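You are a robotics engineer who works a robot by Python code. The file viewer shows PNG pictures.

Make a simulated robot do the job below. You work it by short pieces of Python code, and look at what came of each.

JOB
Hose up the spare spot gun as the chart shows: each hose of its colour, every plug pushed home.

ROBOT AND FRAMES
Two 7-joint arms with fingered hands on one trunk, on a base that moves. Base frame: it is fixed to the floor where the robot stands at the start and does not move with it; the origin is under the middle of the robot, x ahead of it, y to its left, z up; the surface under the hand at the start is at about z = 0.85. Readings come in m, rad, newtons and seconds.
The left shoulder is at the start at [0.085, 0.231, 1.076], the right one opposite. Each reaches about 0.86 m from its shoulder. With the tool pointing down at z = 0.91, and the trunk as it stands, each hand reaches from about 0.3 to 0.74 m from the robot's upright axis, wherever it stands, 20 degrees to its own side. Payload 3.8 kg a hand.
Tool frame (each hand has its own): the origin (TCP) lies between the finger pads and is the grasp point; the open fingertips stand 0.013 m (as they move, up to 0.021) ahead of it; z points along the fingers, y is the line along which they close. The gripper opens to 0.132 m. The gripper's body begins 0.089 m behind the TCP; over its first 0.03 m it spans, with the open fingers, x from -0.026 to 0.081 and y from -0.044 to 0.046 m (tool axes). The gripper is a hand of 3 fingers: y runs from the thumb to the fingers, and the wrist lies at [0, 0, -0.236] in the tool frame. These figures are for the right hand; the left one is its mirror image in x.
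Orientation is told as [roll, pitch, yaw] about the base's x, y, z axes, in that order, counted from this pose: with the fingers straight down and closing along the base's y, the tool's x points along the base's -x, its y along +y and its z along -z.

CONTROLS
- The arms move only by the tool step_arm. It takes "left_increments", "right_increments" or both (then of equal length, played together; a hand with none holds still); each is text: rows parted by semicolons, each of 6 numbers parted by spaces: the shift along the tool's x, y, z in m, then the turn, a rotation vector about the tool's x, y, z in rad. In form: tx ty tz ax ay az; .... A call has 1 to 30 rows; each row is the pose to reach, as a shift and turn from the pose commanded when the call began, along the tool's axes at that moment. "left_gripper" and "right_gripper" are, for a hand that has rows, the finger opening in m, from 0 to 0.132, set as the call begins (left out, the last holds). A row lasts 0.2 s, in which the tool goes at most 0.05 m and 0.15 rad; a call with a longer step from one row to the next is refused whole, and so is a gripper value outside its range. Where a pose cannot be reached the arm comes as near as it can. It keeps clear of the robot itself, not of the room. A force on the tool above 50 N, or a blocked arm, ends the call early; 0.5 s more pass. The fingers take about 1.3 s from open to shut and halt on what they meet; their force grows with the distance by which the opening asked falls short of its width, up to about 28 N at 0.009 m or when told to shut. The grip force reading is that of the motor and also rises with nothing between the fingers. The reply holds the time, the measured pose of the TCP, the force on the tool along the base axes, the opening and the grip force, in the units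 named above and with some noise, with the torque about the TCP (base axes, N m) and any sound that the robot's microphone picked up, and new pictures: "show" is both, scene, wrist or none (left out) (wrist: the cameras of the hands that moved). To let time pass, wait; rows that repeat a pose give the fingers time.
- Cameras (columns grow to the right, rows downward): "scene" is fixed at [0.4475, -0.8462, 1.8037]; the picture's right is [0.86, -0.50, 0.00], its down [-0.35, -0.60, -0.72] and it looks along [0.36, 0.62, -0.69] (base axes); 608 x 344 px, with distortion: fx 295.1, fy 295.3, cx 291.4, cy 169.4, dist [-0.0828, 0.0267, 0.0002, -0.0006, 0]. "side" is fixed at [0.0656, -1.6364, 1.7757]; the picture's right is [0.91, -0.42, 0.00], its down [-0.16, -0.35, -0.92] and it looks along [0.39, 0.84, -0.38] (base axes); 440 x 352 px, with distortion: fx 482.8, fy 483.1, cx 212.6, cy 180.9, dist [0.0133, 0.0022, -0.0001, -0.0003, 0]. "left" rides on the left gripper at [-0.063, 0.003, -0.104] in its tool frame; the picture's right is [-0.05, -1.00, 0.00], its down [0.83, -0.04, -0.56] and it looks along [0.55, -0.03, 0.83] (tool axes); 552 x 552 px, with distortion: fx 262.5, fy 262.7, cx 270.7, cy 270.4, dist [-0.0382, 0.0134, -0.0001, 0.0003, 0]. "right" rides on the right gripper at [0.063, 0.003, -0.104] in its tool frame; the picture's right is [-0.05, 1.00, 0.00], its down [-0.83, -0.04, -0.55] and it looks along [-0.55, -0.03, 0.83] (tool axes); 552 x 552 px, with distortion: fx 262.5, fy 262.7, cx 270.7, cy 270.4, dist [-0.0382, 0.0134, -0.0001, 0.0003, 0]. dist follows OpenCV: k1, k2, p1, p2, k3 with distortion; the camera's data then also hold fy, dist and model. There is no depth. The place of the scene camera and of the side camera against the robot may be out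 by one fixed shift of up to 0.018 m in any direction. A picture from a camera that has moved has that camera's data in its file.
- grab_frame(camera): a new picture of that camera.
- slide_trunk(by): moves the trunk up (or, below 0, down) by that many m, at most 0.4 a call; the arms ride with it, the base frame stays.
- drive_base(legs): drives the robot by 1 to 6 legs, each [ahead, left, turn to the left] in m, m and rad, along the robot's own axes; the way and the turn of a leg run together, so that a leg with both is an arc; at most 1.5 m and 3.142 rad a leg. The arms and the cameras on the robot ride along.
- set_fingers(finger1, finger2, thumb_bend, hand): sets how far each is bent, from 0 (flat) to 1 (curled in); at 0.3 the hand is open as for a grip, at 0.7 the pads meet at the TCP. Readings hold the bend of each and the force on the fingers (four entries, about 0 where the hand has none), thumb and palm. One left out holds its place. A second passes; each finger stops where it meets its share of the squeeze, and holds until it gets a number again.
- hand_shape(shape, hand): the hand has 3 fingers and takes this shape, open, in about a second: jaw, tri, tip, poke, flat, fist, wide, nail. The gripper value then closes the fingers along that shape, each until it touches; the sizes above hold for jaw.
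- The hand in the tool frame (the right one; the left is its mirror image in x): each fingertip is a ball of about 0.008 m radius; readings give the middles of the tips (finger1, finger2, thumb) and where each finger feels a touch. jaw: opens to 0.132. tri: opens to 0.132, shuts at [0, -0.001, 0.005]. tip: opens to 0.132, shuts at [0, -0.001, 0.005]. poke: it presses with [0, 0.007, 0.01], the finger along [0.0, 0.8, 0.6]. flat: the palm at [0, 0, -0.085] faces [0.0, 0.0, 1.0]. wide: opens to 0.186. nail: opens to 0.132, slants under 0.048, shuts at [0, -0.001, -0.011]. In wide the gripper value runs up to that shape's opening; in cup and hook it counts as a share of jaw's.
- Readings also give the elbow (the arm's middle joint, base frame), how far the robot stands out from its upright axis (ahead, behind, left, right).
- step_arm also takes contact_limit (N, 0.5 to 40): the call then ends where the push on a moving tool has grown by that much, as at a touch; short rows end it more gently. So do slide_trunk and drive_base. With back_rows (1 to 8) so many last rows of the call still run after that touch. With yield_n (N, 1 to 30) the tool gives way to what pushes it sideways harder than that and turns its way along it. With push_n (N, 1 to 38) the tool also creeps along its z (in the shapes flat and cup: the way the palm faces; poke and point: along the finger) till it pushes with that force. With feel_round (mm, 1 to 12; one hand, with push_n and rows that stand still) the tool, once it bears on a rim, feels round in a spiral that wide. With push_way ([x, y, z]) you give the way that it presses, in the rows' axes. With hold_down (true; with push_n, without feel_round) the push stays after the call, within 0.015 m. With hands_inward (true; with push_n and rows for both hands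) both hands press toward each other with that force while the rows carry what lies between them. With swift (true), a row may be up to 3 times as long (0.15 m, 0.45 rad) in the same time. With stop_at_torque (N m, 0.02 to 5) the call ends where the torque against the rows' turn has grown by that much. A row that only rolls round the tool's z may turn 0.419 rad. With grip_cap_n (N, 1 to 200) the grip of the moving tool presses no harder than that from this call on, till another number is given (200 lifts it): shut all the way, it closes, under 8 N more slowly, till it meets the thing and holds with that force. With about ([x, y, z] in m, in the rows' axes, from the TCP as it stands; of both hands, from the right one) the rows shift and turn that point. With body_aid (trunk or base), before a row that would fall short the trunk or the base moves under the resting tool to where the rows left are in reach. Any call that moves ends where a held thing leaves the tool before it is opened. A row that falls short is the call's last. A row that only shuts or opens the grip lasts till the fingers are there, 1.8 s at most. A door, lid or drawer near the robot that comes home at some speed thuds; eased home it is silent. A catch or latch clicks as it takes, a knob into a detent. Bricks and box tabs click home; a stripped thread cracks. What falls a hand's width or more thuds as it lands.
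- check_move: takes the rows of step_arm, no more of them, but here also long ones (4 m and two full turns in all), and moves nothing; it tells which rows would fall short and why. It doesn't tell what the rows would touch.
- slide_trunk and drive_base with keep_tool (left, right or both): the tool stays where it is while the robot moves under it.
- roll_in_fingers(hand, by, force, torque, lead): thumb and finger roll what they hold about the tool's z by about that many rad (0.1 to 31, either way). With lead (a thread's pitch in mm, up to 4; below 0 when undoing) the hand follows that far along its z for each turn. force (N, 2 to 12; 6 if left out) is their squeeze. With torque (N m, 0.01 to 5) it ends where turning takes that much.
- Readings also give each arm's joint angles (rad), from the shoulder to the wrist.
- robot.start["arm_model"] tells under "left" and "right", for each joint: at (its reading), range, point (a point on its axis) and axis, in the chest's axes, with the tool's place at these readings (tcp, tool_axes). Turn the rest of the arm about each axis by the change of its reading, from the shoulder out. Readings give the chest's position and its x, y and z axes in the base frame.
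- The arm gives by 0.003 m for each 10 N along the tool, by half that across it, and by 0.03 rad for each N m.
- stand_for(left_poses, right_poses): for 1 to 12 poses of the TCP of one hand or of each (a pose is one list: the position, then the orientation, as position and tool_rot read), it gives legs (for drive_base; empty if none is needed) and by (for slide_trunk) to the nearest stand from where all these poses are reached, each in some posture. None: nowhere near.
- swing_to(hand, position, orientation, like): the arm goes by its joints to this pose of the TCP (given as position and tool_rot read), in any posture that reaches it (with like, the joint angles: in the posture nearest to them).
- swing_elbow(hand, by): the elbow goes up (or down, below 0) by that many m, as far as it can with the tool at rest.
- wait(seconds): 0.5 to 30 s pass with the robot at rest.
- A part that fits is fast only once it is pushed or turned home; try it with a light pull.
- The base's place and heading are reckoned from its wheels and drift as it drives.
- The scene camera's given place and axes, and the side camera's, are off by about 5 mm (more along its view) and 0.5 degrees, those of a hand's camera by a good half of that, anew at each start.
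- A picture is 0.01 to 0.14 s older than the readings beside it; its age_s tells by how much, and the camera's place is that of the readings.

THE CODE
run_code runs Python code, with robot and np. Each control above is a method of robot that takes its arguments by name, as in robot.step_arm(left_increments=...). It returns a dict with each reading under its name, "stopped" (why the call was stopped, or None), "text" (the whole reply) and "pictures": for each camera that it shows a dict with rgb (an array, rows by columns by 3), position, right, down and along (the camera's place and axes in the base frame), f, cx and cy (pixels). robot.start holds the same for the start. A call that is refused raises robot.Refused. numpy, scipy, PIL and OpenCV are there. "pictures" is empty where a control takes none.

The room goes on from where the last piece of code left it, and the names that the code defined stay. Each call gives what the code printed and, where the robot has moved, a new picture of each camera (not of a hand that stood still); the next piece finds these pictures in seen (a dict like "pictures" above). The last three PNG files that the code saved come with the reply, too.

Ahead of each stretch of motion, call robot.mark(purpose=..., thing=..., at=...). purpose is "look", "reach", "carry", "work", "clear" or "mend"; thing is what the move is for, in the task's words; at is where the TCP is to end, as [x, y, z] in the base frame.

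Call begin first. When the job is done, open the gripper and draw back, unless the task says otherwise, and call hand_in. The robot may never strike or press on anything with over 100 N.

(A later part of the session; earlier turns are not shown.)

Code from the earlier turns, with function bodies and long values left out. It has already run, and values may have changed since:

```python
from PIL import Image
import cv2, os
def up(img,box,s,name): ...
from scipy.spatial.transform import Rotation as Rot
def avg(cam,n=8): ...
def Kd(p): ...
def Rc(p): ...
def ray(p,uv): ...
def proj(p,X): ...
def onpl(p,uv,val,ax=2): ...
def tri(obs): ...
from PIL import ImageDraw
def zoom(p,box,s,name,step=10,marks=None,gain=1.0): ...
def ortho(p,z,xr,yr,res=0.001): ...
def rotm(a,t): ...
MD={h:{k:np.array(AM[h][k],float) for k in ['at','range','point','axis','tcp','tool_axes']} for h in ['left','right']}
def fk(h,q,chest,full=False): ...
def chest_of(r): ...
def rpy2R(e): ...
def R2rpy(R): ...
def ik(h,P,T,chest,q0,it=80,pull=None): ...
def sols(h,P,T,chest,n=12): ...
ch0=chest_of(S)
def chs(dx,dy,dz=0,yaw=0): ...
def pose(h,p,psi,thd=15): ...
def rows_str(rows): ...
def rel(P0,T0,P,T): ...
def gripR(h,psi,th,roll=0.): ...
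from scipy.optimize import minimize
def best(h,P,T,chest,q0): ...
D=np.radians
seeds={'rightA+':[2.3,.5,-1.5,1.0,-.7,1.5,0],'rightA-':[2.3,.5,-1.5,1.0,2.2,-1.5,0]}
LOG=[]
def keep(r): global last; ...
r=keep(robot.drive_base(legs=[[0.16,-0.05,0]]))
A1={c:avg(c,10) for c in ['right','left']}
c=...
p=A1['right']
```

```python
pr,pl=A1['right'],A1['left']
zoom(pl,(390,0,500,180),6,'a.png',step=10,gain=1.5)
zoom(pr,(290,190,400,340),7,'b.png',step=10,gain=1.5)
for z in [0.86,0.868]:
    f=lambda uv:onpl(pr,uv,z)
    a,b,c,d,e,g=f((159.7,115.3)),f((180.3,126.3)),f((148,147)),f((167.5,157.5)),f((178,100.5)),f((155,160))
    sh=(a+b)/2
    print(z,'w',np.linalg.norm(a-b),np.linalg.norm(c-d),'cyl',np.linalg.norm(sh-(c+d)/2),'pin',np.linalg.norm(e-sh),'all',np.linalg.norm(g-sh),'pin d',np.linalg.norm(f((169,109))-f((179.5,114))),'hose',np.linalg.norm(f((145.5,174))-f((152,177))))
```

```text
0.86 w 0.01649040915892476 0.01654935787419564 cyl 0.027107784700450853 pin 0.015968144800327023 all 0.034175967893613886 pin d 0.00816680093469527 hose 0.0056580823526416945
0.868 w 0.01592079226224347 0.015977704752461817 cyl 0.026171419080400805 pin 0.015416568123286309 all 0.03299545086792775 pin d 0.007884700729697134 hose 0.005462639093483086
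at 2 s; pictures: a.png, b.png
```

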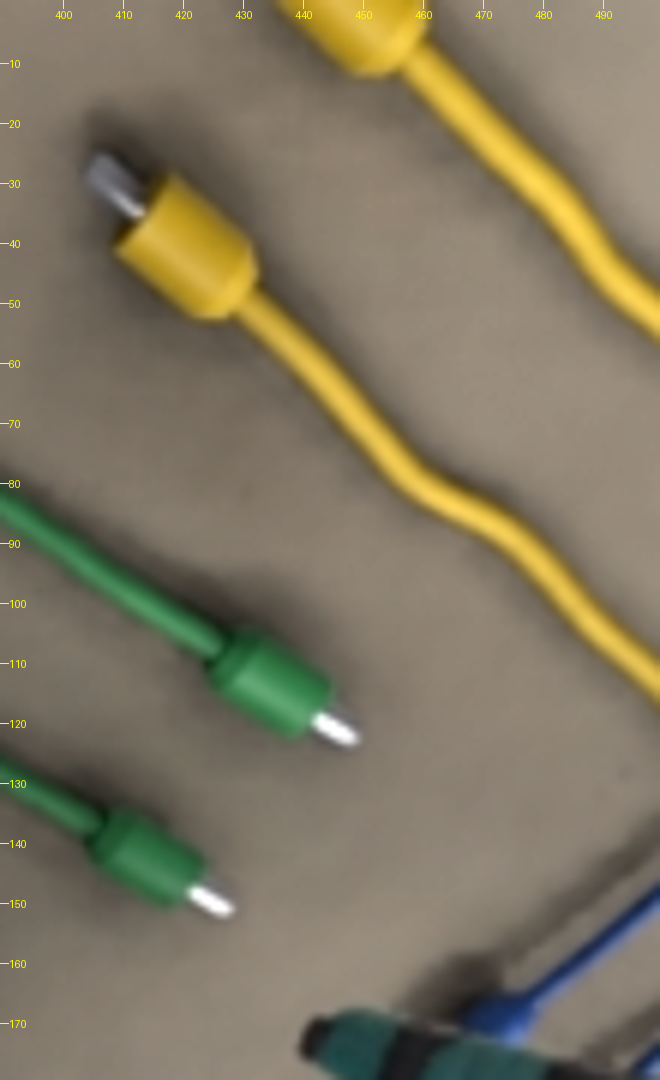

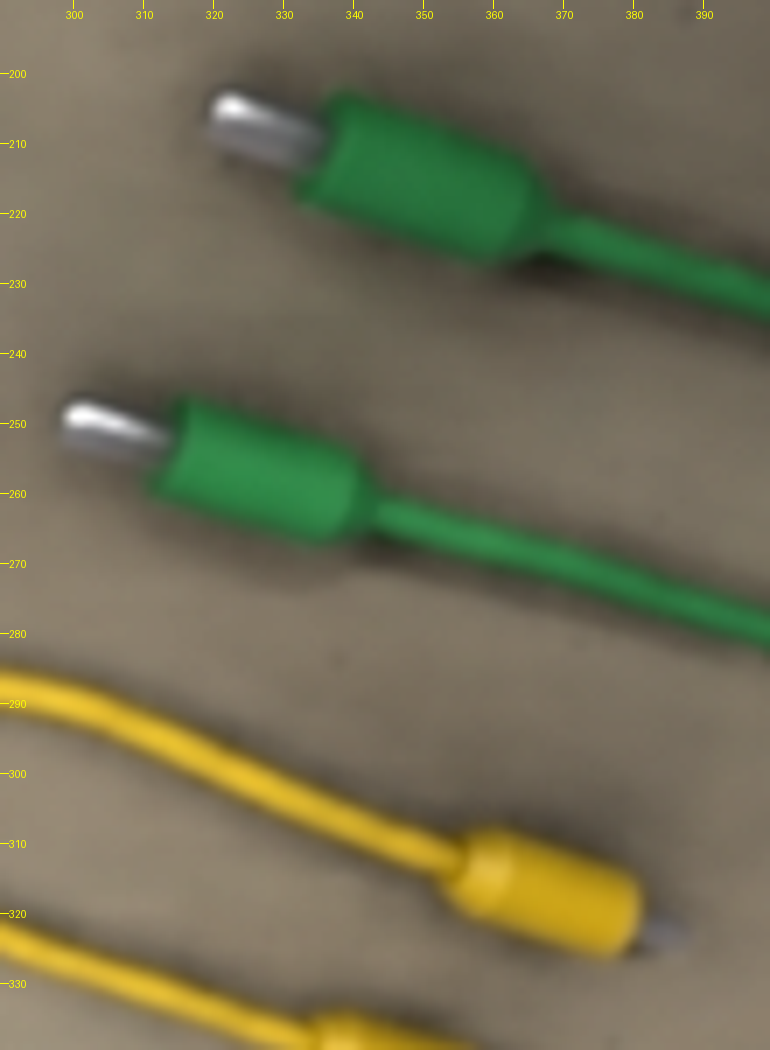

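```python
sc2=avg('scene',20);sd2=avg('side',20)
def rect(p,quad,W=900,H=700):
    M=cv2.getPerspectiveTransform(np.float32([[0,0],[W,0],[W,H],[0,H]]),np.float32(quad))
    im=cv2.warpPerspective(p['rgb'],M,(W,H),flags=cv2.INTER_LANCZOS4|cv2.WARP_INVERSE_MAP)
    return im
a=rect(sc2,[(313.3,-1.5),(412.5,44),(382.5,156),(309.8,91)])
b=rect(sd2,[(257,40),(321,55),(312.5,155.5),(254,124)])
Image.fromarray(np.hstack([a[:,:450],b[:,:450]])).save('a.png')
print(tri([(sc2,(412.5,44)),(sd2,(321,55))]),tri([(sc2,(382.5,156)),(sd2,(312.5,155.5))]),tri([(sc2,(309.8,91)),(sd2,(254,124))]))
print('green',tri([(pr,(349,214.5)),(pl,(414,143))]),tri([(pr,(326,256.5)),(pl,(434.5,113.5))]),'yel',tri([(pr,(368.5,317.5)),(pl,(420.5,40.5))]))
```

```text
(array([ 0.9867, -0.4319,  1.5706]), [array([-0.7,  0.6]), array([ 0.4, -0.5])]) (array([ 0.9877, -0.4315,  1.2514]), [array([-0.6,  0.2]), array([ 0.5, -0.2])]) (array([ 1.0147, -0.003 ,  1.2439]), [array([-0.8,  0.2]), array([ 0.8, -0.2])])
green (array([ 0.5407, -0.2418,  0.8647]), [array([ 0.2, -0.3]), array([ 0.1, -0.2])]) (array([ 0.5848, -0.26  ,  0.8643]), [array([ 0.1, -0.1]), array([ 0.1, -0.1])]) yel (array([ 0.6703, -0.2045,  0.8662]), [array([-0.,  0.]), array([-0.,  0.])])
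at 2 s; pictures: a.png
```

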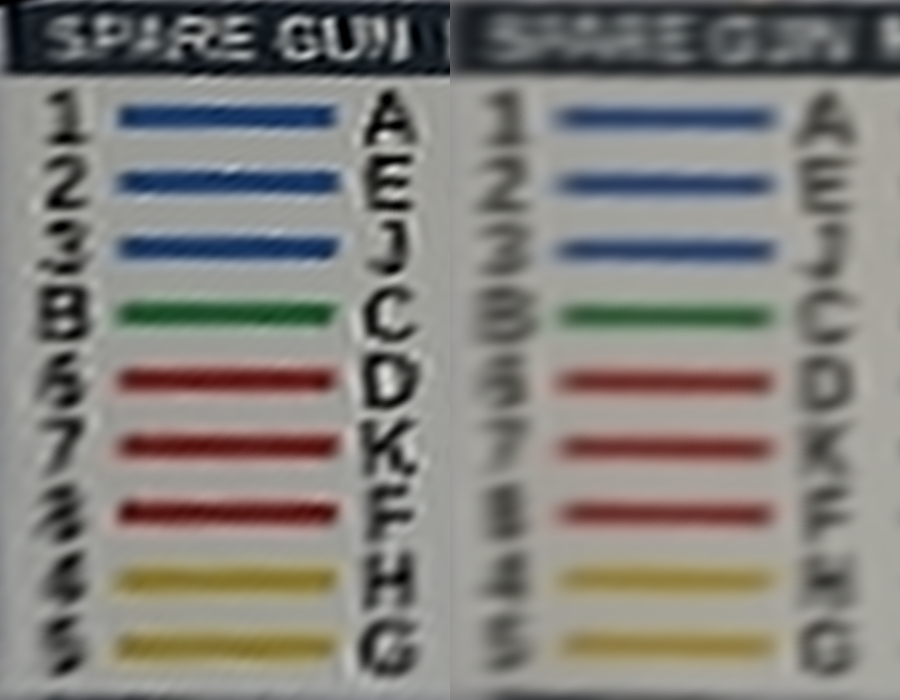

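```python
from scipy.interpolate import PchipInterpolator
def cur(h,r=None):
    r=r or last
    return np.array(r[h+'_position'],float),rpy2R(r[h+'_tool_rot'])
def par_of(h,T,psi_ref=0.):
    # (psi,tilt,roll) in degrees for the grip frame
    from scipy.optimize import least_squares
    x=T[:,0]*(1 if h=='right' else -1)
    p0=np.arctan2(-x[1],-x[0])
    s=least_squares(lambda v:Rot.from_matrix(gripR(h,*v).T@T).as_rotvec(),[p0,0.2,0]).x
    s=np.degrees(s); s[0]+=360*np.round((psi_ref-s[0])/360); return s
PSI={'left':-180.,'right':0.}
def now(h):
    P,T=cur(h); a=par_of(h,T,PSI[h]); PSI[h]=a[0]; return np.r_[P,a]
def Tof(h,w): return gripR(h,D(w[3]),D(w[4]),D(w[5]))
def plan(h,wps,v=0.042,om=0.135,n=None,ease=True):
    W=np.vstack([now(h)]+[np.array(w,float) for w in wps])
    seg=[max(np.linalg.norm(W[i+1,:3]-W[i,:3])/v,D(np.linalg.norm(W[i+1,3:]-W[i,3:]))/om,0.3) for i in range(len(W)-1)]
    t=np.r_[0,np.cumsum(seg)]
    f=PchipInterpolator(t,W,axis=0) if len(W)>2 else (lambda u:W[0]+np.outer(np.atleast_1d(u)/t[-1],W[1]-W[0]))
    u=np.linspace(0,t[-1],400);Q=f(u)
    Rs=Rot.from_matrix([Tof(h,q) for q in Q])
    ds=np.maximum(np.linalg.norm(np.diff(Q[:,:3],axis=0),axis=1)/v,(Rs[:-1].inv()*Rs[1:]).magnitude()/om)
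    s=np.r_[0,np.cumsum(ds)]
    N=n or max(1,int(np.ceil(s[-1]+(1.0 if ease and s[-1]>1 else 0))))
    wgt=np.ones(N)
    if ease and N>=3: wgt[0]=.6;wgt[-1]=.4
    ss=np.cumsum(wgt)/wgt.sum()*s[-1]
    return f(np.interp(ss,s,u))
def rows_of(h,Q):
    P0,T0=cur(h); return [rel(P0,T0,q[:3],Tof(h,q)) for q in Q]
def chk(h,Q):
    R_=rows_of(h,Q)
    if len(R_)>30: R_=[R_[i] for i in np.linspace(0,len(R_)-1,30).round().astype(int)]
    return robot.check_move(**{h+'_increments':rows_str(R_)})['text']
def brief(r,h):
    w=now(h)
    print(h,'t',r['time'],'pos',w[:3].round(4),'ang',w[3:].round(1),'F',r[h+'_wrist_force'],'w',r[h+'_width'],'gf',r[h+'_gripper_force'],'ff',r[h+'_finger forces'],'q',np.round(r[h+'_joint angles'],2),'STOP' if r['stopped'] else '',r['stopped'] or '')
    known=('time','left_','right_','trunk travel','robot x','stands out','chest ')
    for l in r['text'].split('\n'):
        if not l.startswith(known): print('   >',l)
def run(h,Q,grip=None,**kw):
    Q=np.array(Q)
    chunks=np.array_split(Q,int(np.ceil(len(Q)/30)))
    for c_ in chunks:
        a={h+'_increments':rows_str(rows_of(h,c_))}
        if grip is not None: a[h+'_gripper']=grip
        r=keep(robot.step_arm(**a,**kw)); PSI[h]=c_[-1][3] if not r['stopped'] else PSI[h]; grip=None
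        if r['stopped']:
            k=np.argmin(np.linalg.norm(c_[:,:3]-np.array(r[h+'_position']),axis=1));PSI[h]=c_[k][3];break
    brief(r,h); return r
print(now('left'),now('right'))
Q=plan('left',[(0.66,0.17,1.27,-35,45,0)]);print(len(Q));print(chk('left',Q))
q,e=ik('left',Q[-1][:3],Tof('left',Q[-1]),chest_of(last),[2.5,1,-1.5,1.5,-1,1.3,1.5]);print(q,e,fk('left',q,chest_of(last),True)[2])
```

```text
[   0.5269   -0.0024    1.2399 -179.8281    0.        0.1719] [ 0.5105 -0.3131  0.9866  0.1146 -0.     -0.    ]
21
left hand would fall short: row 2, 3, 4, 5, 6 (row 2: joint 1, 6 at its end (1 is at the shoulder); short by 0.012 m and 0.14 rad; another posture of the arm reaches the last pose; with body_aid the robot looks for a place from which the rows are in reach)
left fingertips at the last pose, as now bent (base frame): [[0.613, 0.112, 1.258], [0.627, 0.102, 1.275], [0.705, 0.23, 1.267]]
[ 2.8492  1.5605 -1.415   1.6465 -1.1063  1.4802  1.8179] 3.675208019152913e-05 [[0.2216 0.1236 1.0432]
 [0.245  0.1808 1.0739]
 [0.2784 0.2604 1.1174]
 [0.3713 0.4296 1.2382]
 [0.4274 0.3928 1.3119]
 [0.523  0.2657 1.4371]
 [0.5549 0.2435 1.3982]]
at 2 s; pictures: scene, side
```

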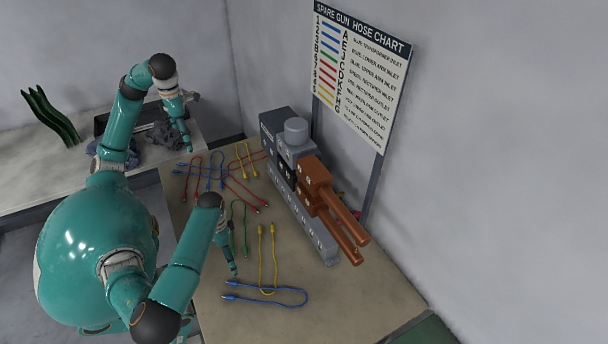

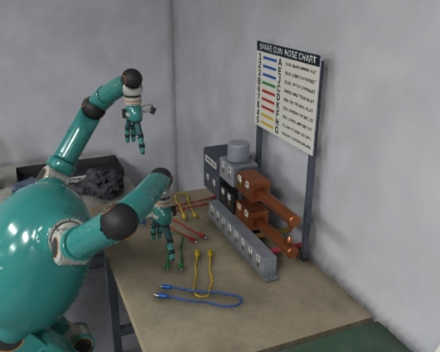

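```python
Q=plan('left',[(0.59,0.09,1.23,-115,8,0),(0.66,0.17,1.25,-35,45,0)]);t=chk('left',Q);print(len(Q),t)
if 'fall short' not in t:
    robot.mark(purpose='look',thing='hose chart and socket labels',at=[0.66,0.17,1.25])
    run('left',Q)
    VL=[]
    p=avg('left',10);p['r']=last;VL.append(p)
    im=Image.fromarray(p['rgb']).rotate(180).resize((1104,1104),Image.BICUBIC);im.save('a.png')
```

```text
21 every row is in reach
left fingertips at the last pose, as now bent (base frame): [[0.613, 0.112, 1.238], [0.627, 0.102, 1.255], [0.705, 0.23, 1.247]]
left t 6.4 pos [0.6603 0.1693 1.2501] ang [-35.2  45.1   0.3] F [-0.2, -0.4, -0.3] w 0.1319 gf 0.0 ff [0.1, 0.0, 0.0, 0.1, 0.0, 0.0] q [ 2.66  1.59 -1.22  1.72 -1.16  1.48  1.86]  
   > left joints allow a turn about the tool's z of: [4.887, -1.047]
at 6 s; pictures: scene, left, side, a.png
```

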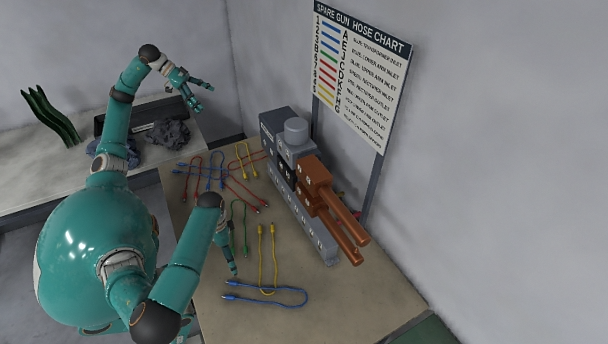

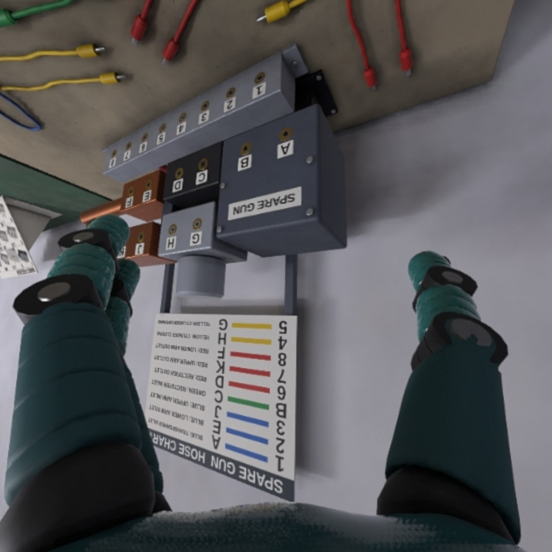

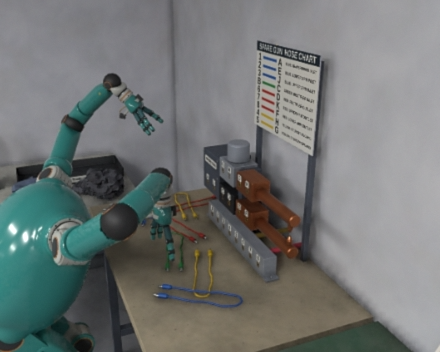

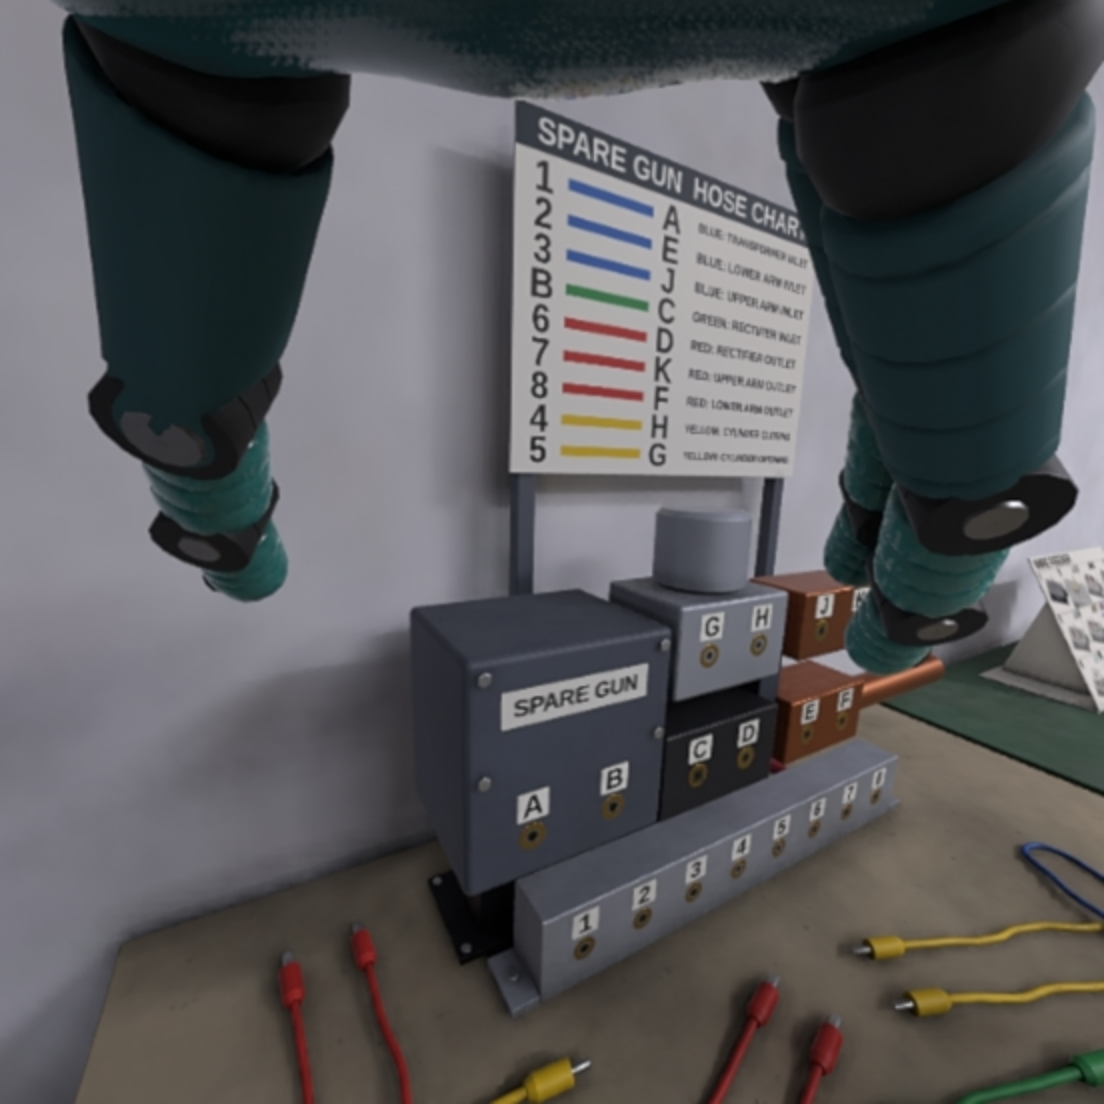

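```python
from scipy.optimize import least_squares
from scipy.ndimage import map_coordinates,gaussian_filter
fr=[robot.grab_frame(camera='right')['pictures']['right'] for _ in range(10)]
print('noise',np.std([f['position'] for f in fr],0),np.std([f['along'] for f in fr],0))
YAW=-0.047
def pan_axes(yaw=None):
    yaw=YAW if yaw is None else yaw
    return np.array([np.cos(yaw),np.sin(yaw),0]),np.array([-np.sin(yaw),np.cos(yaw),0]),np.array([0,0,1.])
def find_sock(p,X,srch=0.004,rmax=0.0115):
    n,e1,e2=pan_axes(); img=p['rgb'].astype(float)
    rs=np.arange(0.0015,rmax,0.0007);an=np.linspace(0,2*np.pi,28,endpoint=False)
    ring=(rs[:,None,None]*(np.cos(an)[None,:,None]*e1+np.sin(an)[None,:,None]*e2)).reshape(-1,3)
    def cost(o):
        uv=proj(p,X+o[0]*e1+o[1]*e2+ring)
        v=np.stack([map_coordinates(img[...,c],[uv[:,1],uv[:,0]],order=1,mode='nearest') for c in range(3)],-1).reshape(len(rs),len(an),3)
        return v.var(1).sum()/len(rs)/(v.reshape(-1,3).var(0).sum()+1e-6)
    g=np.arange(-srch,srch+1e-6,0.001)
    o=min([(a,b) for a in g for b in g],key=cost)
    s=minimize(lambda v:cost(v*1e-3),np.array(o)*1e3,method='Nelder-Mead',options=dict(xatol=.01,fatol=1e-5,initial_simplex=np.array(o)*1e3+np.array([[0,0],[.5,0],[0,.5]])))
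    return proj(p,X+s.x[0]*1e-3*e1+s.x[1]*1e-3*e2)[0],s.fun
def on_panel(p,uv,x0=0.815,y0=-0.231):
    n,_,_=pan_axes();v=ray(p,uv);t=(np.array([x0,y0,0])-p['position'])@n/(v@n);return p['position']+t*v
def big2uv(x,y): return (551-(x/2-0.25),551-(y/2-0.25))
pL=VL[0]
gl={'1':(584,947),'2':(642,917),'3':(693,891),'4':(738,868),'5':(779,847),'6':(814,828),'7':(846,811),'8':(876,796),'A':(532,836),'B':(613,806),'C':(697,775),'D':(745,758),'E':(807,735),'F':(841,720),'G':(709,656),'H':(758,644),'J':(821,630)}
pL['soc']={};pL['hand']='left'
for k,v in gl.items():
    uv,c_=find_sock(pL,on_panel(pL,big2uv(*v)),0.003);pL['soc'][k]=uv;print(k,uv.round(1),np.round(big2uv(*v),1),round(c_,2),on_panel(pL,uv))
pr['soc']={};pr['hand']='right'
for k,v in {'8':(218,406.5),'7':(259.7,406.8),'6':(301.3,407),'5':(343,407),'4':(383.7,406.5)}.items():
    uv,c_=find_sock(pr,on_panel(pr,v),0.003);pr['soc'][k]=uv;print(k,uv.round(2),round(c_,2),*tri([(pr,uv),(pL,pL['soc'][k])]))
```

```text
noise [0. 0. 0.] [0. 0. 0.]
1 [259.3  77.2] [259.2  77.8] 0.03 [0.8271 0.0266 0.908 ]
2 [230.2  92.1] [230.2  92.8] 0.05 [ 0.8244 -0.031   0.9075]
3 [204.7 105.2] [204.8 105.8] 0.04 [ 0.8217 -0.0886  0.9069]
4 [182.3 116.7] [182.2 117.2] 0.19 [ 0.819  -0.1462  0.906 ]
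5 [162.2 127.1] [161.8 127.8] 0.18 [ 0.8163 -0.2042  0.9053]
6 [144.3 136.6] [144.2 137.2] 0.07 [ 0.8135 -0.2624  0.9048]
7 [128.2 145.1] [128.2 145.8] 0.07 [ 0.8108 -0.3209  0.9042]
8 [113.7 152.8] [113.2 153.2] 0.07 [ 0.808  -0.3794  0.9034]
A [285.1 133.4] [285.2 133.2] 0.04 [0.8293 0.0741 1.0273]
B [244.9 148. ] [244.8 148.2] 0.1 [0.8262 0.0067 1.0268]
C [202.4 163.8] [202.8 163.8] 0.23 [ 0.8221 -0.0799  1.0264]
D [178.6 172.7] [178.8 172.2] 0.16 [ 0.8194 -0.1375  1.026 ]
E [148.  184.1] [147.8 183.8] 0.15 [ 0.8153 -0.225   1.025 ]
F [130.4 190.9] [130.8 191.2] 0.2 [ 0.8125 -0.2833  1.0248]
G [196.7 223.5] [196.8 223.2] 0.11 [ 0.8221 -0.08    1.1314]
H [172.1 228.9] [172.2 229.2] 0.16 [ 0.8194 -0.1379  1.1309]
J [140.6 236.1] [140.8 236.2] 0.25 [ 0.8152 -0.226   1.1307]
8 [218.64 406.71] 0.02 [ 0.8177 -0.4036  0.8879] [array([-0.2,  0.4]), array([-0. , -0.3])]
7 [260.13 406.97] 0.03 [ 0.8208 -0.3434  0.8881] [array([-0.2,  0.5]), array([-0. , -0.3])]
6 [301.64 407.18] 0.03 [ 0.824  -0.2832  0.8884] [array([-0.1,  0.4]), array([-0.1, -0.3])]
5 [343.12 407.27] 0.03 [ 0.8271 -0.2229  0.8888] [array([-0.1,  0.3]), array([-0.1, -0.3])]
4 [384.14 406.89] 0.05 [ 0.8302 -0.1629  0.8889] [array([-0.1,  0.4]), array([-0.1, -0.3])]
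at 6 s; pictures: none, as the robot has not moved
```

```python
YAW=-0.052
PAN=np.array([0.8271,-0.2229])
SOC={k:on_panel(pL,uv,*PAN) for k,uv in pL['soc'].items()}
for k,v in SOC.items(): print(k,v)
from scipy.spatial import ConvexHull
PM=dict(R=0.00825,L1=0.027,L2=0.034,R2=0.005,rh=0.003,pin=0.016,rp=0.004)
def dirv(psi,pit): return np.array([np.cos(psi)*np.cos(pit),np.sin(psi)*np.cos(pit),np.sin(pit)])
def circ(c,d,r,n=28):
    a=np.cross(d,[0.1,0.2,1.]);a/=np.linalg.norm(a);b=np.cross(d,a);t=np.linspace(0,2*np.pi,n,endpoint=False)
    return c+r*(np.outer(np.cos(t),a)+np.outer(np.sin(t),b))
def hulls(p,Sx,d,pm=None):
    pm=pm or PM
    body=np.vstack([circ(Sx,d,pm['R']),circ(Sx-d*pm['L1'],d,pm['R']),circ(Sx-d*pm['L2'],d,pm['R2'])])
    hose=np.vstack([circ(Sx-d*pm['L2'],d,pm['rh'],12),circ(Sx-d*(pm['L2']+0.012),d,pm['rh'],12)])
    pin=np.vstack([circ(Sx,d,pm['rp'],16),circ(Sx+d*pm['pin'],d,pm['rp'],16)])
    return [proj(p,x) for x in (body,hose,pin)]
def sdist(uv,px):
    eq=ConvexHull(uv).equations; return (px@eq[:,:2].T+eq[:,2]).max(1)
def chroma(img,col):
    f=img.astype(float);R,G,B=f[...,0],f[...,1],f[...,2];s=R+G+B+25
    return {'blue':(B-G)/s+0.3*(B-R)/s,'red':(R-G)/s,'green':np.minimum(G-B,G-R)/s,'yellow':(np.minimum(R,G)-B)/s}[col]
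def fit_plug(views,col,x0,free=(0,1,3),prior=None,dims=(),show='a.png',occ=True):
    # x = shoulder xyz, heading, pitch (rad)
    x=np.array(x0,float);pm=dict(PM);free=list(free)
    for it in range(3):
        data=[]
        for p in views:
            d=dirv(x[3],x[4]);H=hulls(p,x[:3],d,pm);ch=chroma(p['rgb'],col)
            sc_=np.linalg.norm(H[0].max(0)-H[0].min(0));mg=max(3,sc_*[.22,.12,.08][it])
            lo=np.maximum(H[0].min(0)-mg,0).astype(int);hi=np.minimum(H[0].max(0)+mg+1,[p['rgb'].shape[1],p['rgb'].shape[0]]).astype(int)
            U,V=np.meshgrid(np.arange(lo[0],hi[0]),np.arange(lo[1],hi[1]));px=np.c_[U.ravel(),V.ravel()].astype(float)
            v=ch[V.ravel(),U.ravel()];sd0=sdist(H[0],px)
            fg=np.percentile(v[sd0<0],60);bg=np.percentile(v[sd0>0],35)
            ok=(np.abs(sd0)<mg)
            front=(p['position']-x[:3])@d>0
            if front: ok&=sdist(H[2],px)>1.2
            ok&=sdist(H[1],px)>(-1 if it==0 else 1.5)
            if occ:
                f=p['rgb'].astype(float);teal=((np.minimum(f[...,1],f[...,2])-f[...,0])/(f.sum(-1)+25)>0.05)&(np.abs(f[...,1]-f[...,2])/(f.sum(-1)+25)<0.06)
                teal=cv2.morphologyEx(teal.astype(np.uint8),cv2.MORPH_OPEN,np.ones((5,5),np.uint8))
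                teal=cv2.dilate(teal,np.ones((5,5),np.uint8))>0
                ok&=~teal[V.ravel(),U.ravel()]
            if p.get('mask') is not None: ok&=~p['mask'][V.ravel(),U.ravel()]
            t=np.clip(((v-bg)/(fg-bg)-0.2)/0.6,0,1)
            data.append((p,px[ok],t[ok],max(.5,sc_*[.04,.02,.008][it])))
        def unpack(v):
            y=x.copy();y[free]=v[:len(free)]*np.array([1e-3,1e-3,1e-3,.03,.03])[free];q=dict(pm)
            for i,k in enumerate(dims): q[k]=v[len(free)+i]*1e-3
            return y,q
        def res(v):
            y,q=unpack(v);d=dirv(y[3],y[4]);out=[]
            for p,px,t,w in data:
                H=hulls(p,y[:3],d,q);out.append(1/(1+np.exp(np.clip(sdist(H[0],px)/w,-30,30)))-t)
            if prior is not None: out.append((y-np.array(x0))/np.array(prior))
            return np.concatenate(out)
        v0=np.r_[x[free]/np.array([1e-3,1e-3,1e-3,.03,.03])[free],[pm[k]*1e3 for k in dims]]
        s=least_squares(lambda dv:res(v0+dv-1),np.ones(len(v0)),diff_step=0.03,loss='soft_l1',f_scale=.3,max_nfev=30)
        x,pm=unpack(v0+s.x-1)
    if show: draw_plug(views,x,show,pm)
    return (x,pm) if dims else x
def draw_plug(views,x,name,pm=None,extra=None):
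    ims=[]
    for p in views:
        H=hulls(p,x[:3],dirv(x[3],x[4]),pm);allp=np.vstack(H);c_=(allp.max(0)+allp.min(0))/2;hw=int(np.abs(allp-c_).max()*1.35+6);s=max(1,int(330/hw))
        x0_,y0_=max(0,int(c_[0]-hw)),max(0,int(c_[1]-hw));im=zoom(p,(x0_,y0_,x0_+2*hw,y0_+2*hw),s,None,step=20,gain=1.5);dr=ImageDraw.Draw(im)
        for h_ in (H[0],H[2]):
            v=h_[ConvexHull(h_).vertices];v=(v-[x0_,y0_]+.5)*s;dr.line([tuple(a) for a in v]+[tuple(v[0])],fill=(255,0,255))
        ims.append(im)
    W=sum(i.width for i in ims);o=Image.new('RGB',(W,max(i.height for i in ims)));a=0
    for i in ims:o.paste(i,(a,0));a+=i.width
    o.save(name)
def guess(p,front,rear,z=0.862):
    a,b=onpl(p,front,z),onpl(p,rear,z);d=(a-b)/np.linalg.norm(a-b);return np.r_[(a+b)/2+d*0.017,np.arctan2(d[1],d[0]),0]
g=guess(pr,(336,211),(367,221),0.865)
xg,pm=fit_plug([pr,pl],'green',g,free=(0,1,2,3,4),dims=('R','L1','L2'),show='a.png');print(xg,pm)
g=guess(pr,(379,321),(354,313),0.865)
xy1,pm=fit_plug([pr,pl,pL],'yellow',g,free=(0,1,2,3,4),dims=('R','L1','L2'),show='b.png');print(xy1,pm)
g=guess(pr,(357,345),(333,338.5),0.865)
xy2,pm=fit_plug([pr,pL],'yellow',g,free=(0,1,2,3,4),dims=('R','L1','L2'),show='c.png');print(xy2,pm)
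```

```text
1 [0.8396 0.0169 0.8906]
2 [ 0.8365 -0.0431  0.8905]
3 [ 0.8333 -0.103   0.8903]
4 [ 0.8302 -0.1627  0.8897]
5 [ 0.8271 -0.2227  0.8894]
6 [ 0.824  -0.2829  0.8893]
7 [ 0.8208 -0.3431  0.8891]
8 [ 0.8177 -0.4034  0.8887]
A [0.8422 0.0665 1.0153]
B [ 0.8385 -0.0038  1.0151]
C [ 0.8338 -0.0939  1.015 ]
D [ 0.8307 -0.1537  1.015 ]
E [ 0.826  -0.2442  1.0143]
F [ 0.8229 -0.3044  1.0143]
G [ 0.8338 -0.094   1.1248]
H [ 0.8307 -0.1541  1.1244]
J [ 0.8259 -0.2453  1.1245]
[ 0.5362 -0.2538  0.8663 -1.9869  0.0962] {'R': np.float64(0.007787077665056883), 'L1': np.float64(0.025100947286666186), 'L2': np.float64(0.03132971072897397), 'R2': 0.005, 'rh': 0.003, 'pin': 0.016, 'rp': 0.004}
[ 0.6745 -0.1944  0.8668  1.1431  0.0268] {'R': np.float64(0.007990091034060402), 'L1': np.float64(0.022479199847464458), 'L2': np.float64(0.030650962667543444), 'R2': 0.005, 'rh': 0.003, 'pin': 0.016, 'rp': 0.004}
[ 0.7235 -0.2126  0.8616  1.1526  0.0109] {'R': np.float64(0.007782249932005357), 'L1': np.float64(0.025723077093135507), 'L2': np.float64(0.032730269476919246), 'R2': 0.005, 'rh': 0.003, 'pin': 0.016, 'rp': 0.004}
at 6 s; pictures: a.png, b.png, c.png
```

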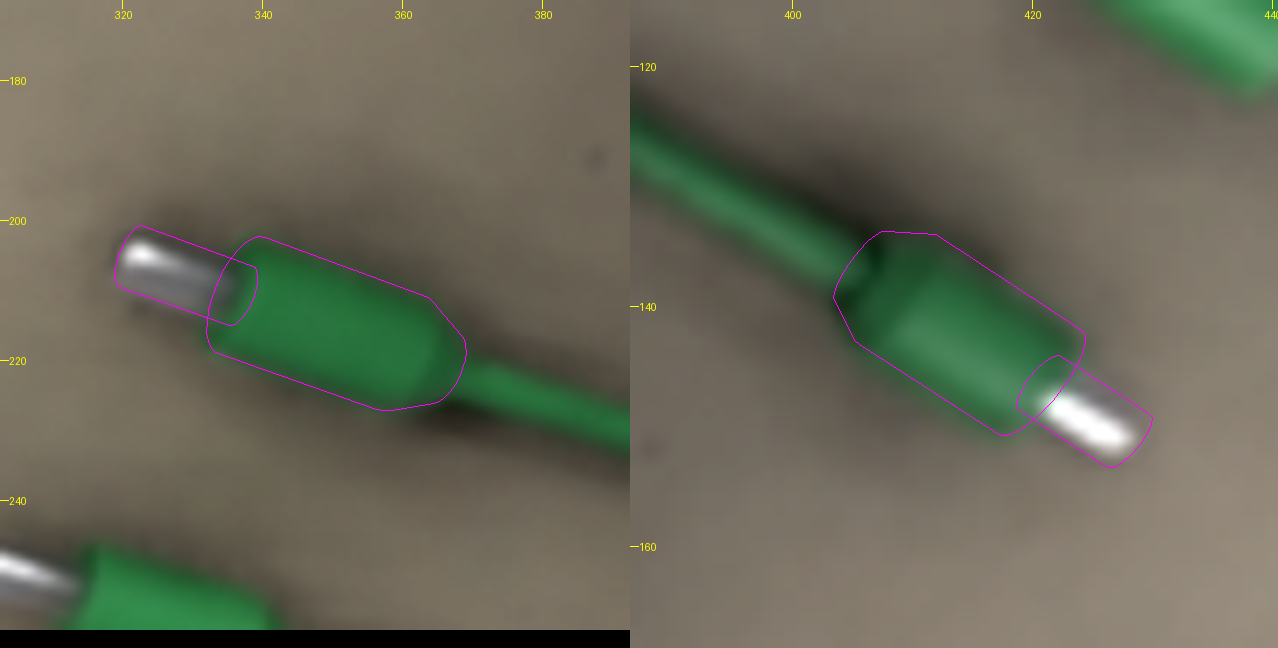

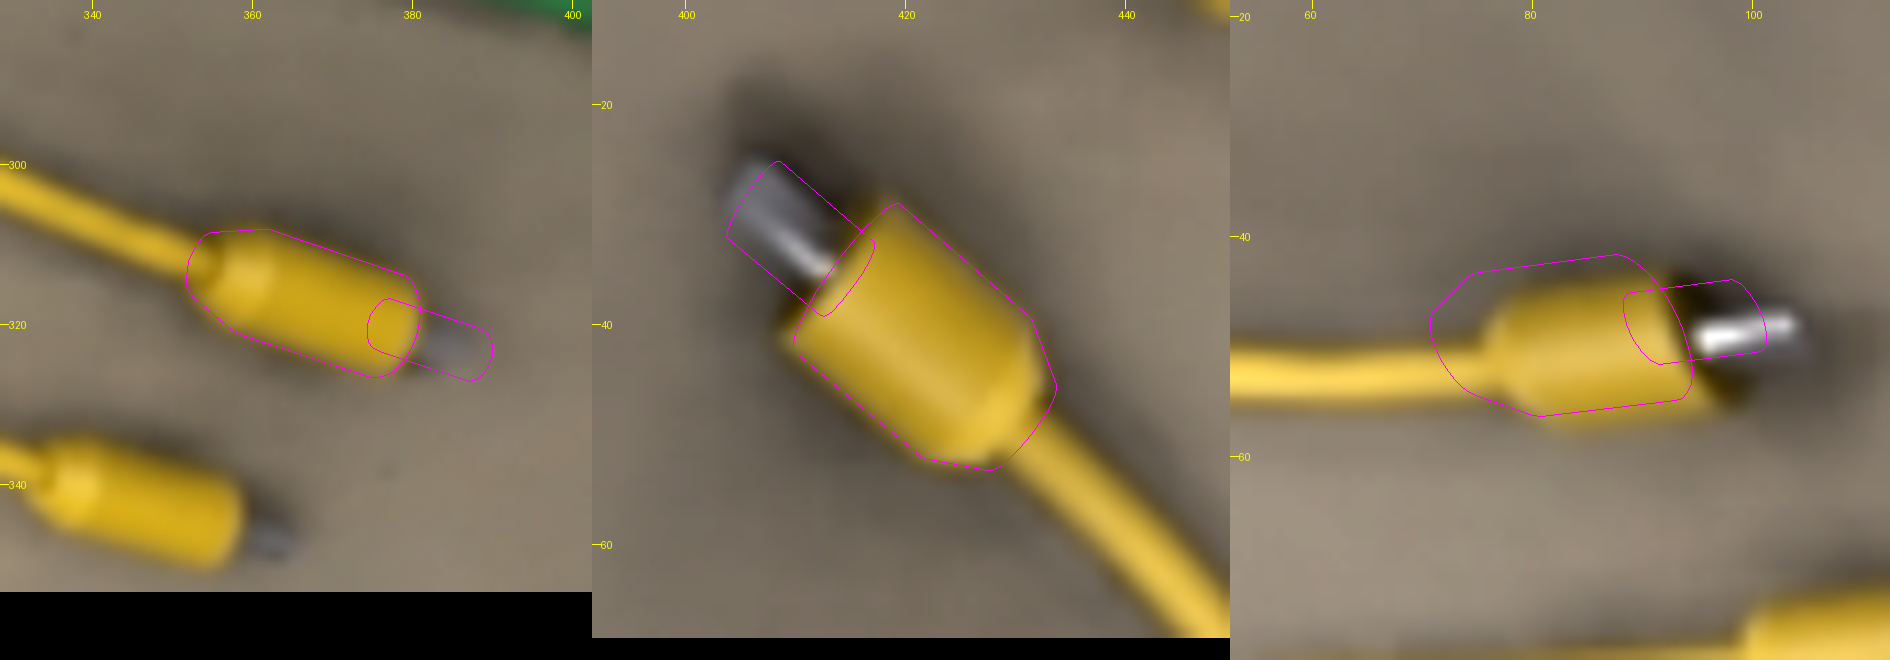

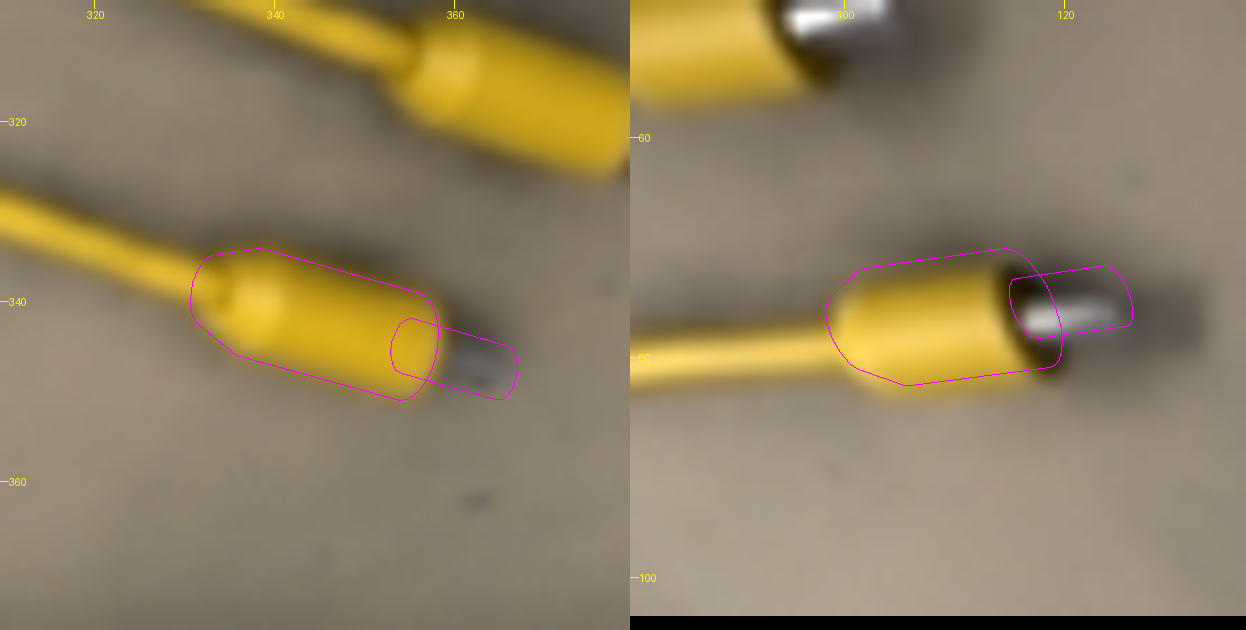

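```python
PM.update(R=0.008,L1=0.026,L2=0.032)
TILT=12.
w=np.array([0.705,-0.245,0.95,66,TILT,0])
c=chest_of(last)
qt,e=best('right',w[:3],Tof('right',w),c,[2.0,1.26,-1.3,1.75,1.7,-1.34,-1.75]);print(qt,e)
q0=np.array(last['right_joint angles'])
for s in np.linspace(0,1,9):
    P_,T_,pts,_=fk('right',q0+s*(qt-q0),c,True);print(P_,T_[:,2],'el',pts[3],'wr',pts[5])
print(chk('right',plan('right',[w])))
```

```text
[ 2.0813  1.3197 -1.2518  1.7183  1.8659 -1.5014 -1.8235] 6.706483277425255e-05
[ 0.5109 -0.313   0.9867] [ 0.0022 -0.0013 -1.    ] el [ 0.3195 -0.543   1.2247] wr [ 0.5103 -0.3127  1.2231]
[ 0.5371 -0.3418  0.9941] [ 0.0684  0.0907 -0.9935] el [ 0.303  -0.5658  1.1984] wr [ 0.5209 -0.3632  1.229 ]
[ 0.5613 -0.3612  0.9922] [ 0.1132  0.1841 -0.9763] el [ 0.301  -0.5828  1.1666] wr [ 0.5345 -0.4047  1.2231]
[ 0.5861 -0.367   0.9828] [ 0.133   0.269  -0.9539] el [ 0.3138 -0.5919  1.1349] wr [ 0.5547 -0.4306  1.2084]
[ 0.6122 -0.358   0.9698] [ 0.1282  0.3336 -0.9339] el [ 0.3396 -0.5919  1.1091] wr [ 0.5819 -0.4368  1.1906]
[ 0.6384 -0.3356  0.9573] [ 0.1056  0.3661 -0.9245] el [ 0.3745 -0.5822  1.0939] wr [ 0.6134 -0.4221  1.1759]
[ 0.6627 -0.3046  0.9485] [ 0.0785  0.3562 -0.9311] el [ 0.4133 -0.563   1.0926] wr [ 0.6442 -0.3888  1.1687]
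[ 0.6845 -0.272   0.9454] [ 0.0653  0.2976 -0.9524] el [ 0.4501 -0.5356  1.1064] wr [ 0.6691 -0.3423  1.1706]
[ 0.7049 -0.245   0.95  ] [ 0.0846  0.1899 -0.9781] el [ 0.4792 -0.5018  1.1347] wr [ 0.685  -0.2899  1.1813]
every row is in reach
right fingertips at the last pose, as now bent (base frame): [[0.633, -0.225, 0.943], [0.642, -0.203, 0.948], [0.773, -0.275, 0.947]]
at 6 s; pictures: scene, side
```

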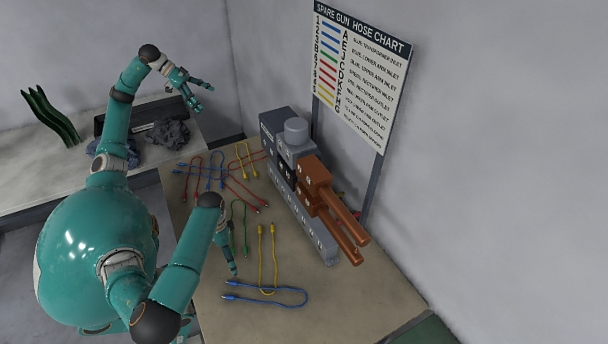

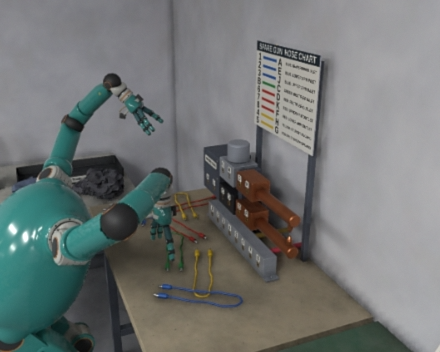

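```python
robot.mark(purpose='reach',thing='yellow hose, first plug',at=[0.715,-0.231,0.862])
r=keep(robot.swing_to(hand='right',position=list(map(float,w[:3])),orientation=list(map(float,R2rpy(Tof('right',w)))),like=list(map(float,qt))));PSI['right']=66;brief(r,'right')
VR=[pr]
def snap(h,n=6):
    p=avg(h,n);p['r']=last;p['hand']=h;p['soc']={};return p
p=snap('right');VR.append(p)
x=fit_plug([p],'yellow',np.r_[xy2[:3],xy2[3],0]);print(x)
zoom(p,(0,0,552,552),2,'b.png',step=50,gain=1.2,marks=proj(p,list(SOC.values())[:8]))
```

```text
right t 10.5 pos [ 0.7053 -0.2457  0.9495] ang [66.2 11.8  0. ] F [0.3, 0.6, 0.1] w 0.1319 gf 0.1 ff [0.1, 0.1, 0.1, 0.1, 0.0, 0.0] q [ 2.03  1.31 -1.18  1.71  1.84 -1.54 -1.82]  
[ 0.7206 -0.2145  0.8616  1.1383  0.    ]
at 11 s; pictures: scene, right, side, a.png, b.png
```

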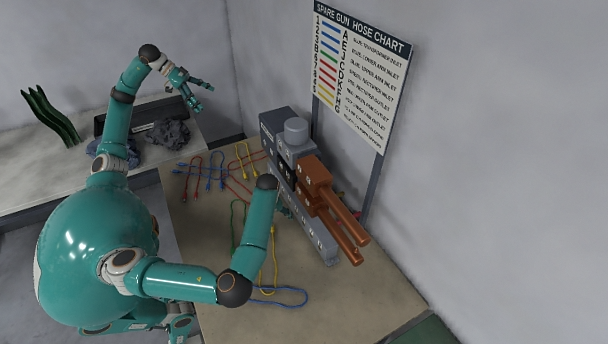

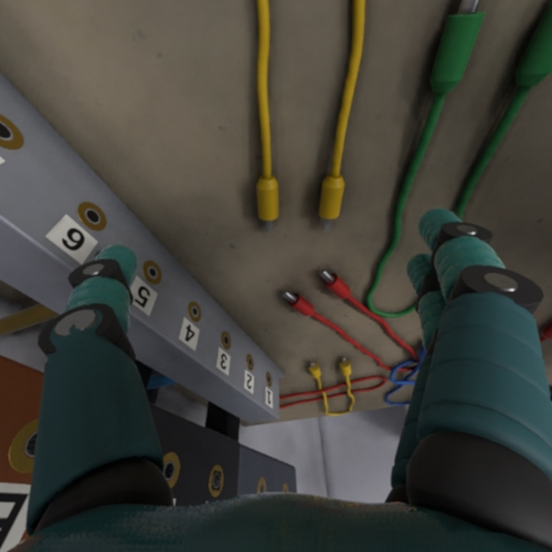

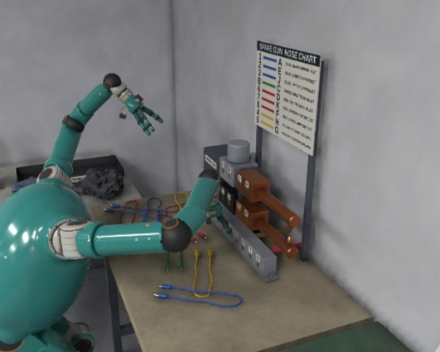

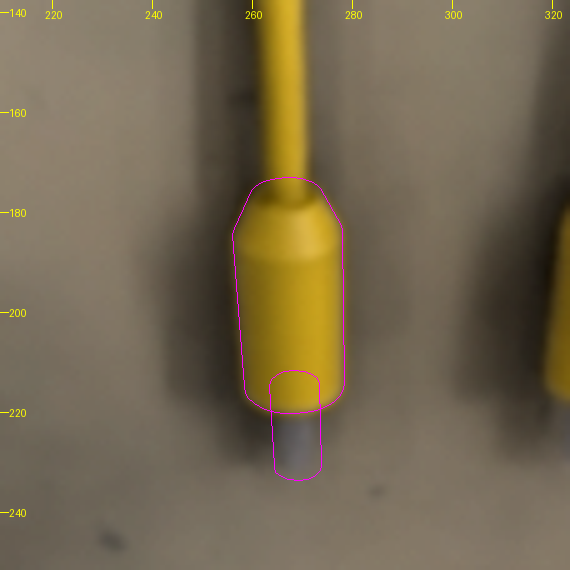

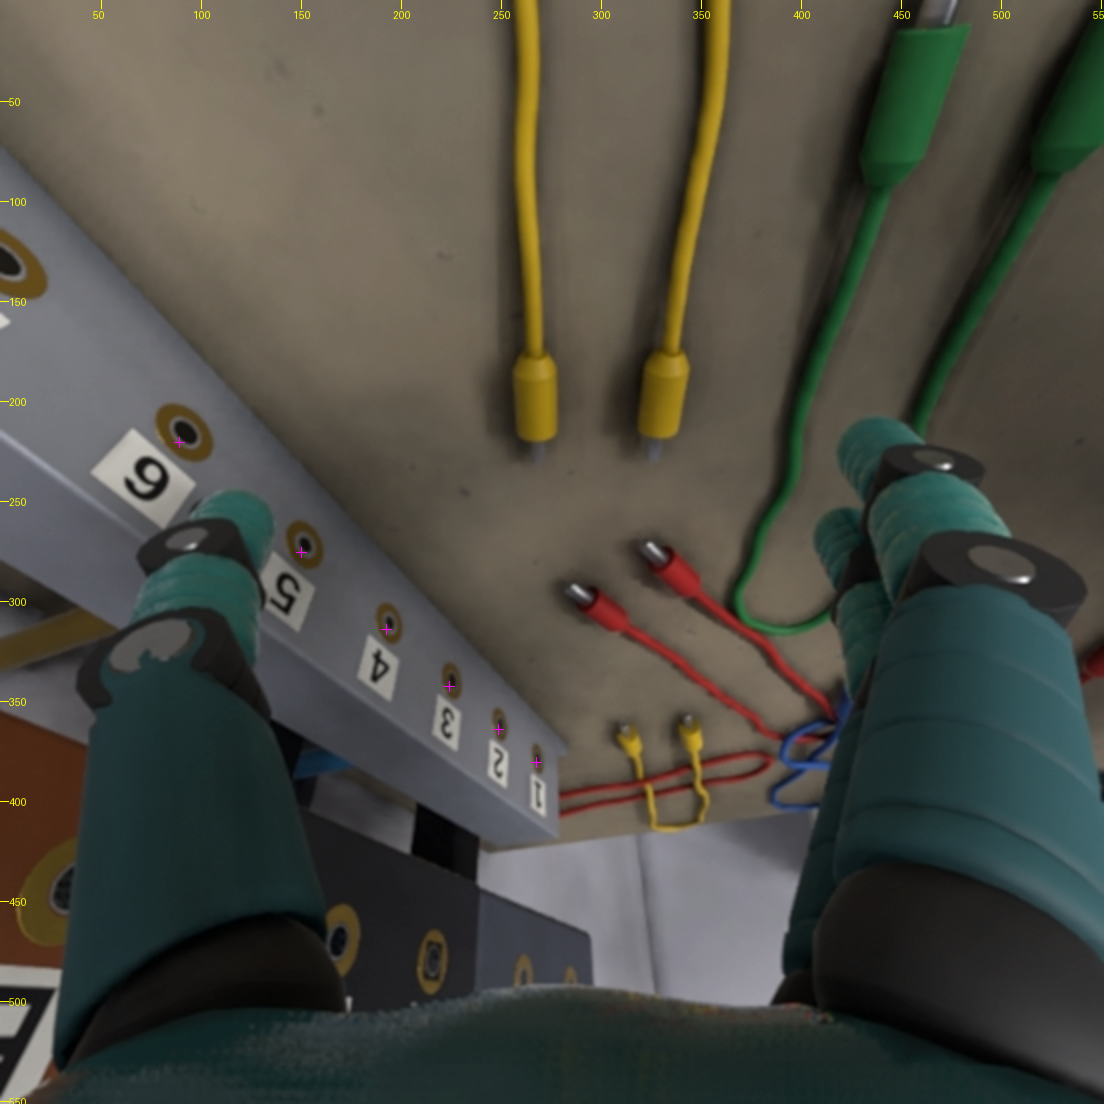

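```python
def obs_socks(p,keys,srch=0.005,thr=0.3,cal=True):
    pc=C(p) if cal else p
    for k in keys:
        uv0=proj(pc,SOC[k])[0]
        if not(8<uv0[0]<544 and 8<uv0[1]<544): continue
        uv,c_=find_sock(pc,SOC[k],srch)
        good=c_<thr
        if good:p['soc'][k]=uv
        print(k,(uv-uv0).round(1),round(c_,2),'' if good else 'x',end=' | ')
    print()
HE={'left':np.zeros(6),'right':np.zeros(6)}
def C(p,he=None,dv=None):
    he=HE[p['hand']] if he is None else he
    if dv is not None: he=he+dv
    q=dict(p);R=Rc(p);U,_,Vt=np.linalg.svd(R);R=U@Vt
    q['position']=p['position']+R@he[:3];R=R@Rot.from_rotvec(he[3:]).as_matrix()
    q['right'],q['down'],q['along']=R.T;return q
obs_socks(VR[1],'123456')
pl['hand']='left';pl['soc']={}
def tips_world(p):
    h=p['hand'];P_,T_=cur(h,p['r']);return np.array(p['r'][h+'_fingertips'])@T_.T+P_
def draw_tips(p,name,cal=True):
    pc=C(p) if cal else p;ims=[]
    for t in tips_world(p):
        v=t-pc['position'];dist=np.linalg.norm(v);v/=dist
        uv=proj(pc,circ(t-v*0.008**2/dist,v,0.008*np.sqrt(1-(0.008/dist)**2),40));c_=uv.mean(0);x0_,y0_=int(c_[0]-35),int(c_[1]-35)
        im=zoom(p,(x0_,y0_,x0_+70,y0_+70),6,None,step=10,gain=1.8);dr=ImageDraw.Draw(im);q=(uv-[x0_,y0_]+.5)*6;dr.line([tuple(a) for a in q]+[tuple(q[0])],fill=(255,0,255));ims.append(np.array(im))
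    Image.fromarray(np.hstack(ims)).save(name)
draw_tips(VR[1],'a.png');draw_tips(pL,'b.png')
# plug centres as tie points
def pc_uv(p,col,x):
    y=fit_plug([p],col,x,show=None);return proj(p,y[:3]-dirv(y[3],y[4])*0.014)[0]
ties={}
for nm,col,x_,vs in [('y1','yellow',np.r_[0.6745,-0.196,0.863,1.14,0],[pr,pl,pL,VR[1]]),('y2','yellow',np.r_[0.722,-0.2135,0.862,1.14,0],[pr,pL,VR[1]]),('g1','green',np.r_[0.5362,-0.2538,0.865,-1.987,0],[pr,pl]),('g2','green',np.r_[0.581,-0.273,0.863,-1.987,0],[pr,pl,VR[1]])]:
    for v in vs: v.setdefault('tie',{})[nm]=pc_uv(v,col,x_)
    X,e=tri([(v,v['tie'][nm]) for v in vs]);ties[nm]=X;print(nm,X,e)
```

```text
1 [ 0.7 -2.3] 0.06  | 2 [ 1.1 -2.6] 0.09  | 3 [ 1.3 -3. ] 0.05  | 4 [ 1.7 -3.3] 0.05  | 5 [ 2.2 -3.8] 0.02  | 6 [ 3.1 -4.9] 0.02  | 
y1 [ 0.6721 -0.2063  0.8624] [array([-0.8, -0.2]), array([ 0.5, -1.9]), array([-1.8, -1.6]), array([-0.3,  1.8])]
y2 [ 0.716  -0.2266  0.8626] [array([-0.7,  0.2]), array([-0.9, -1.1]), array([-1.2,  2.1])]
g1 [ 0.5416 -0.2412  0.8636] [array([ 0.4, -0.6]), array([ 0.3, -0.3])]
g2 [ 0.5859 -0.2605  0.8621] [array([-1. , -0.8]), array([ 0.3, -0.7]), array([1.3, 2. ])]
at 11 s; pictures: a.png, b.png
```

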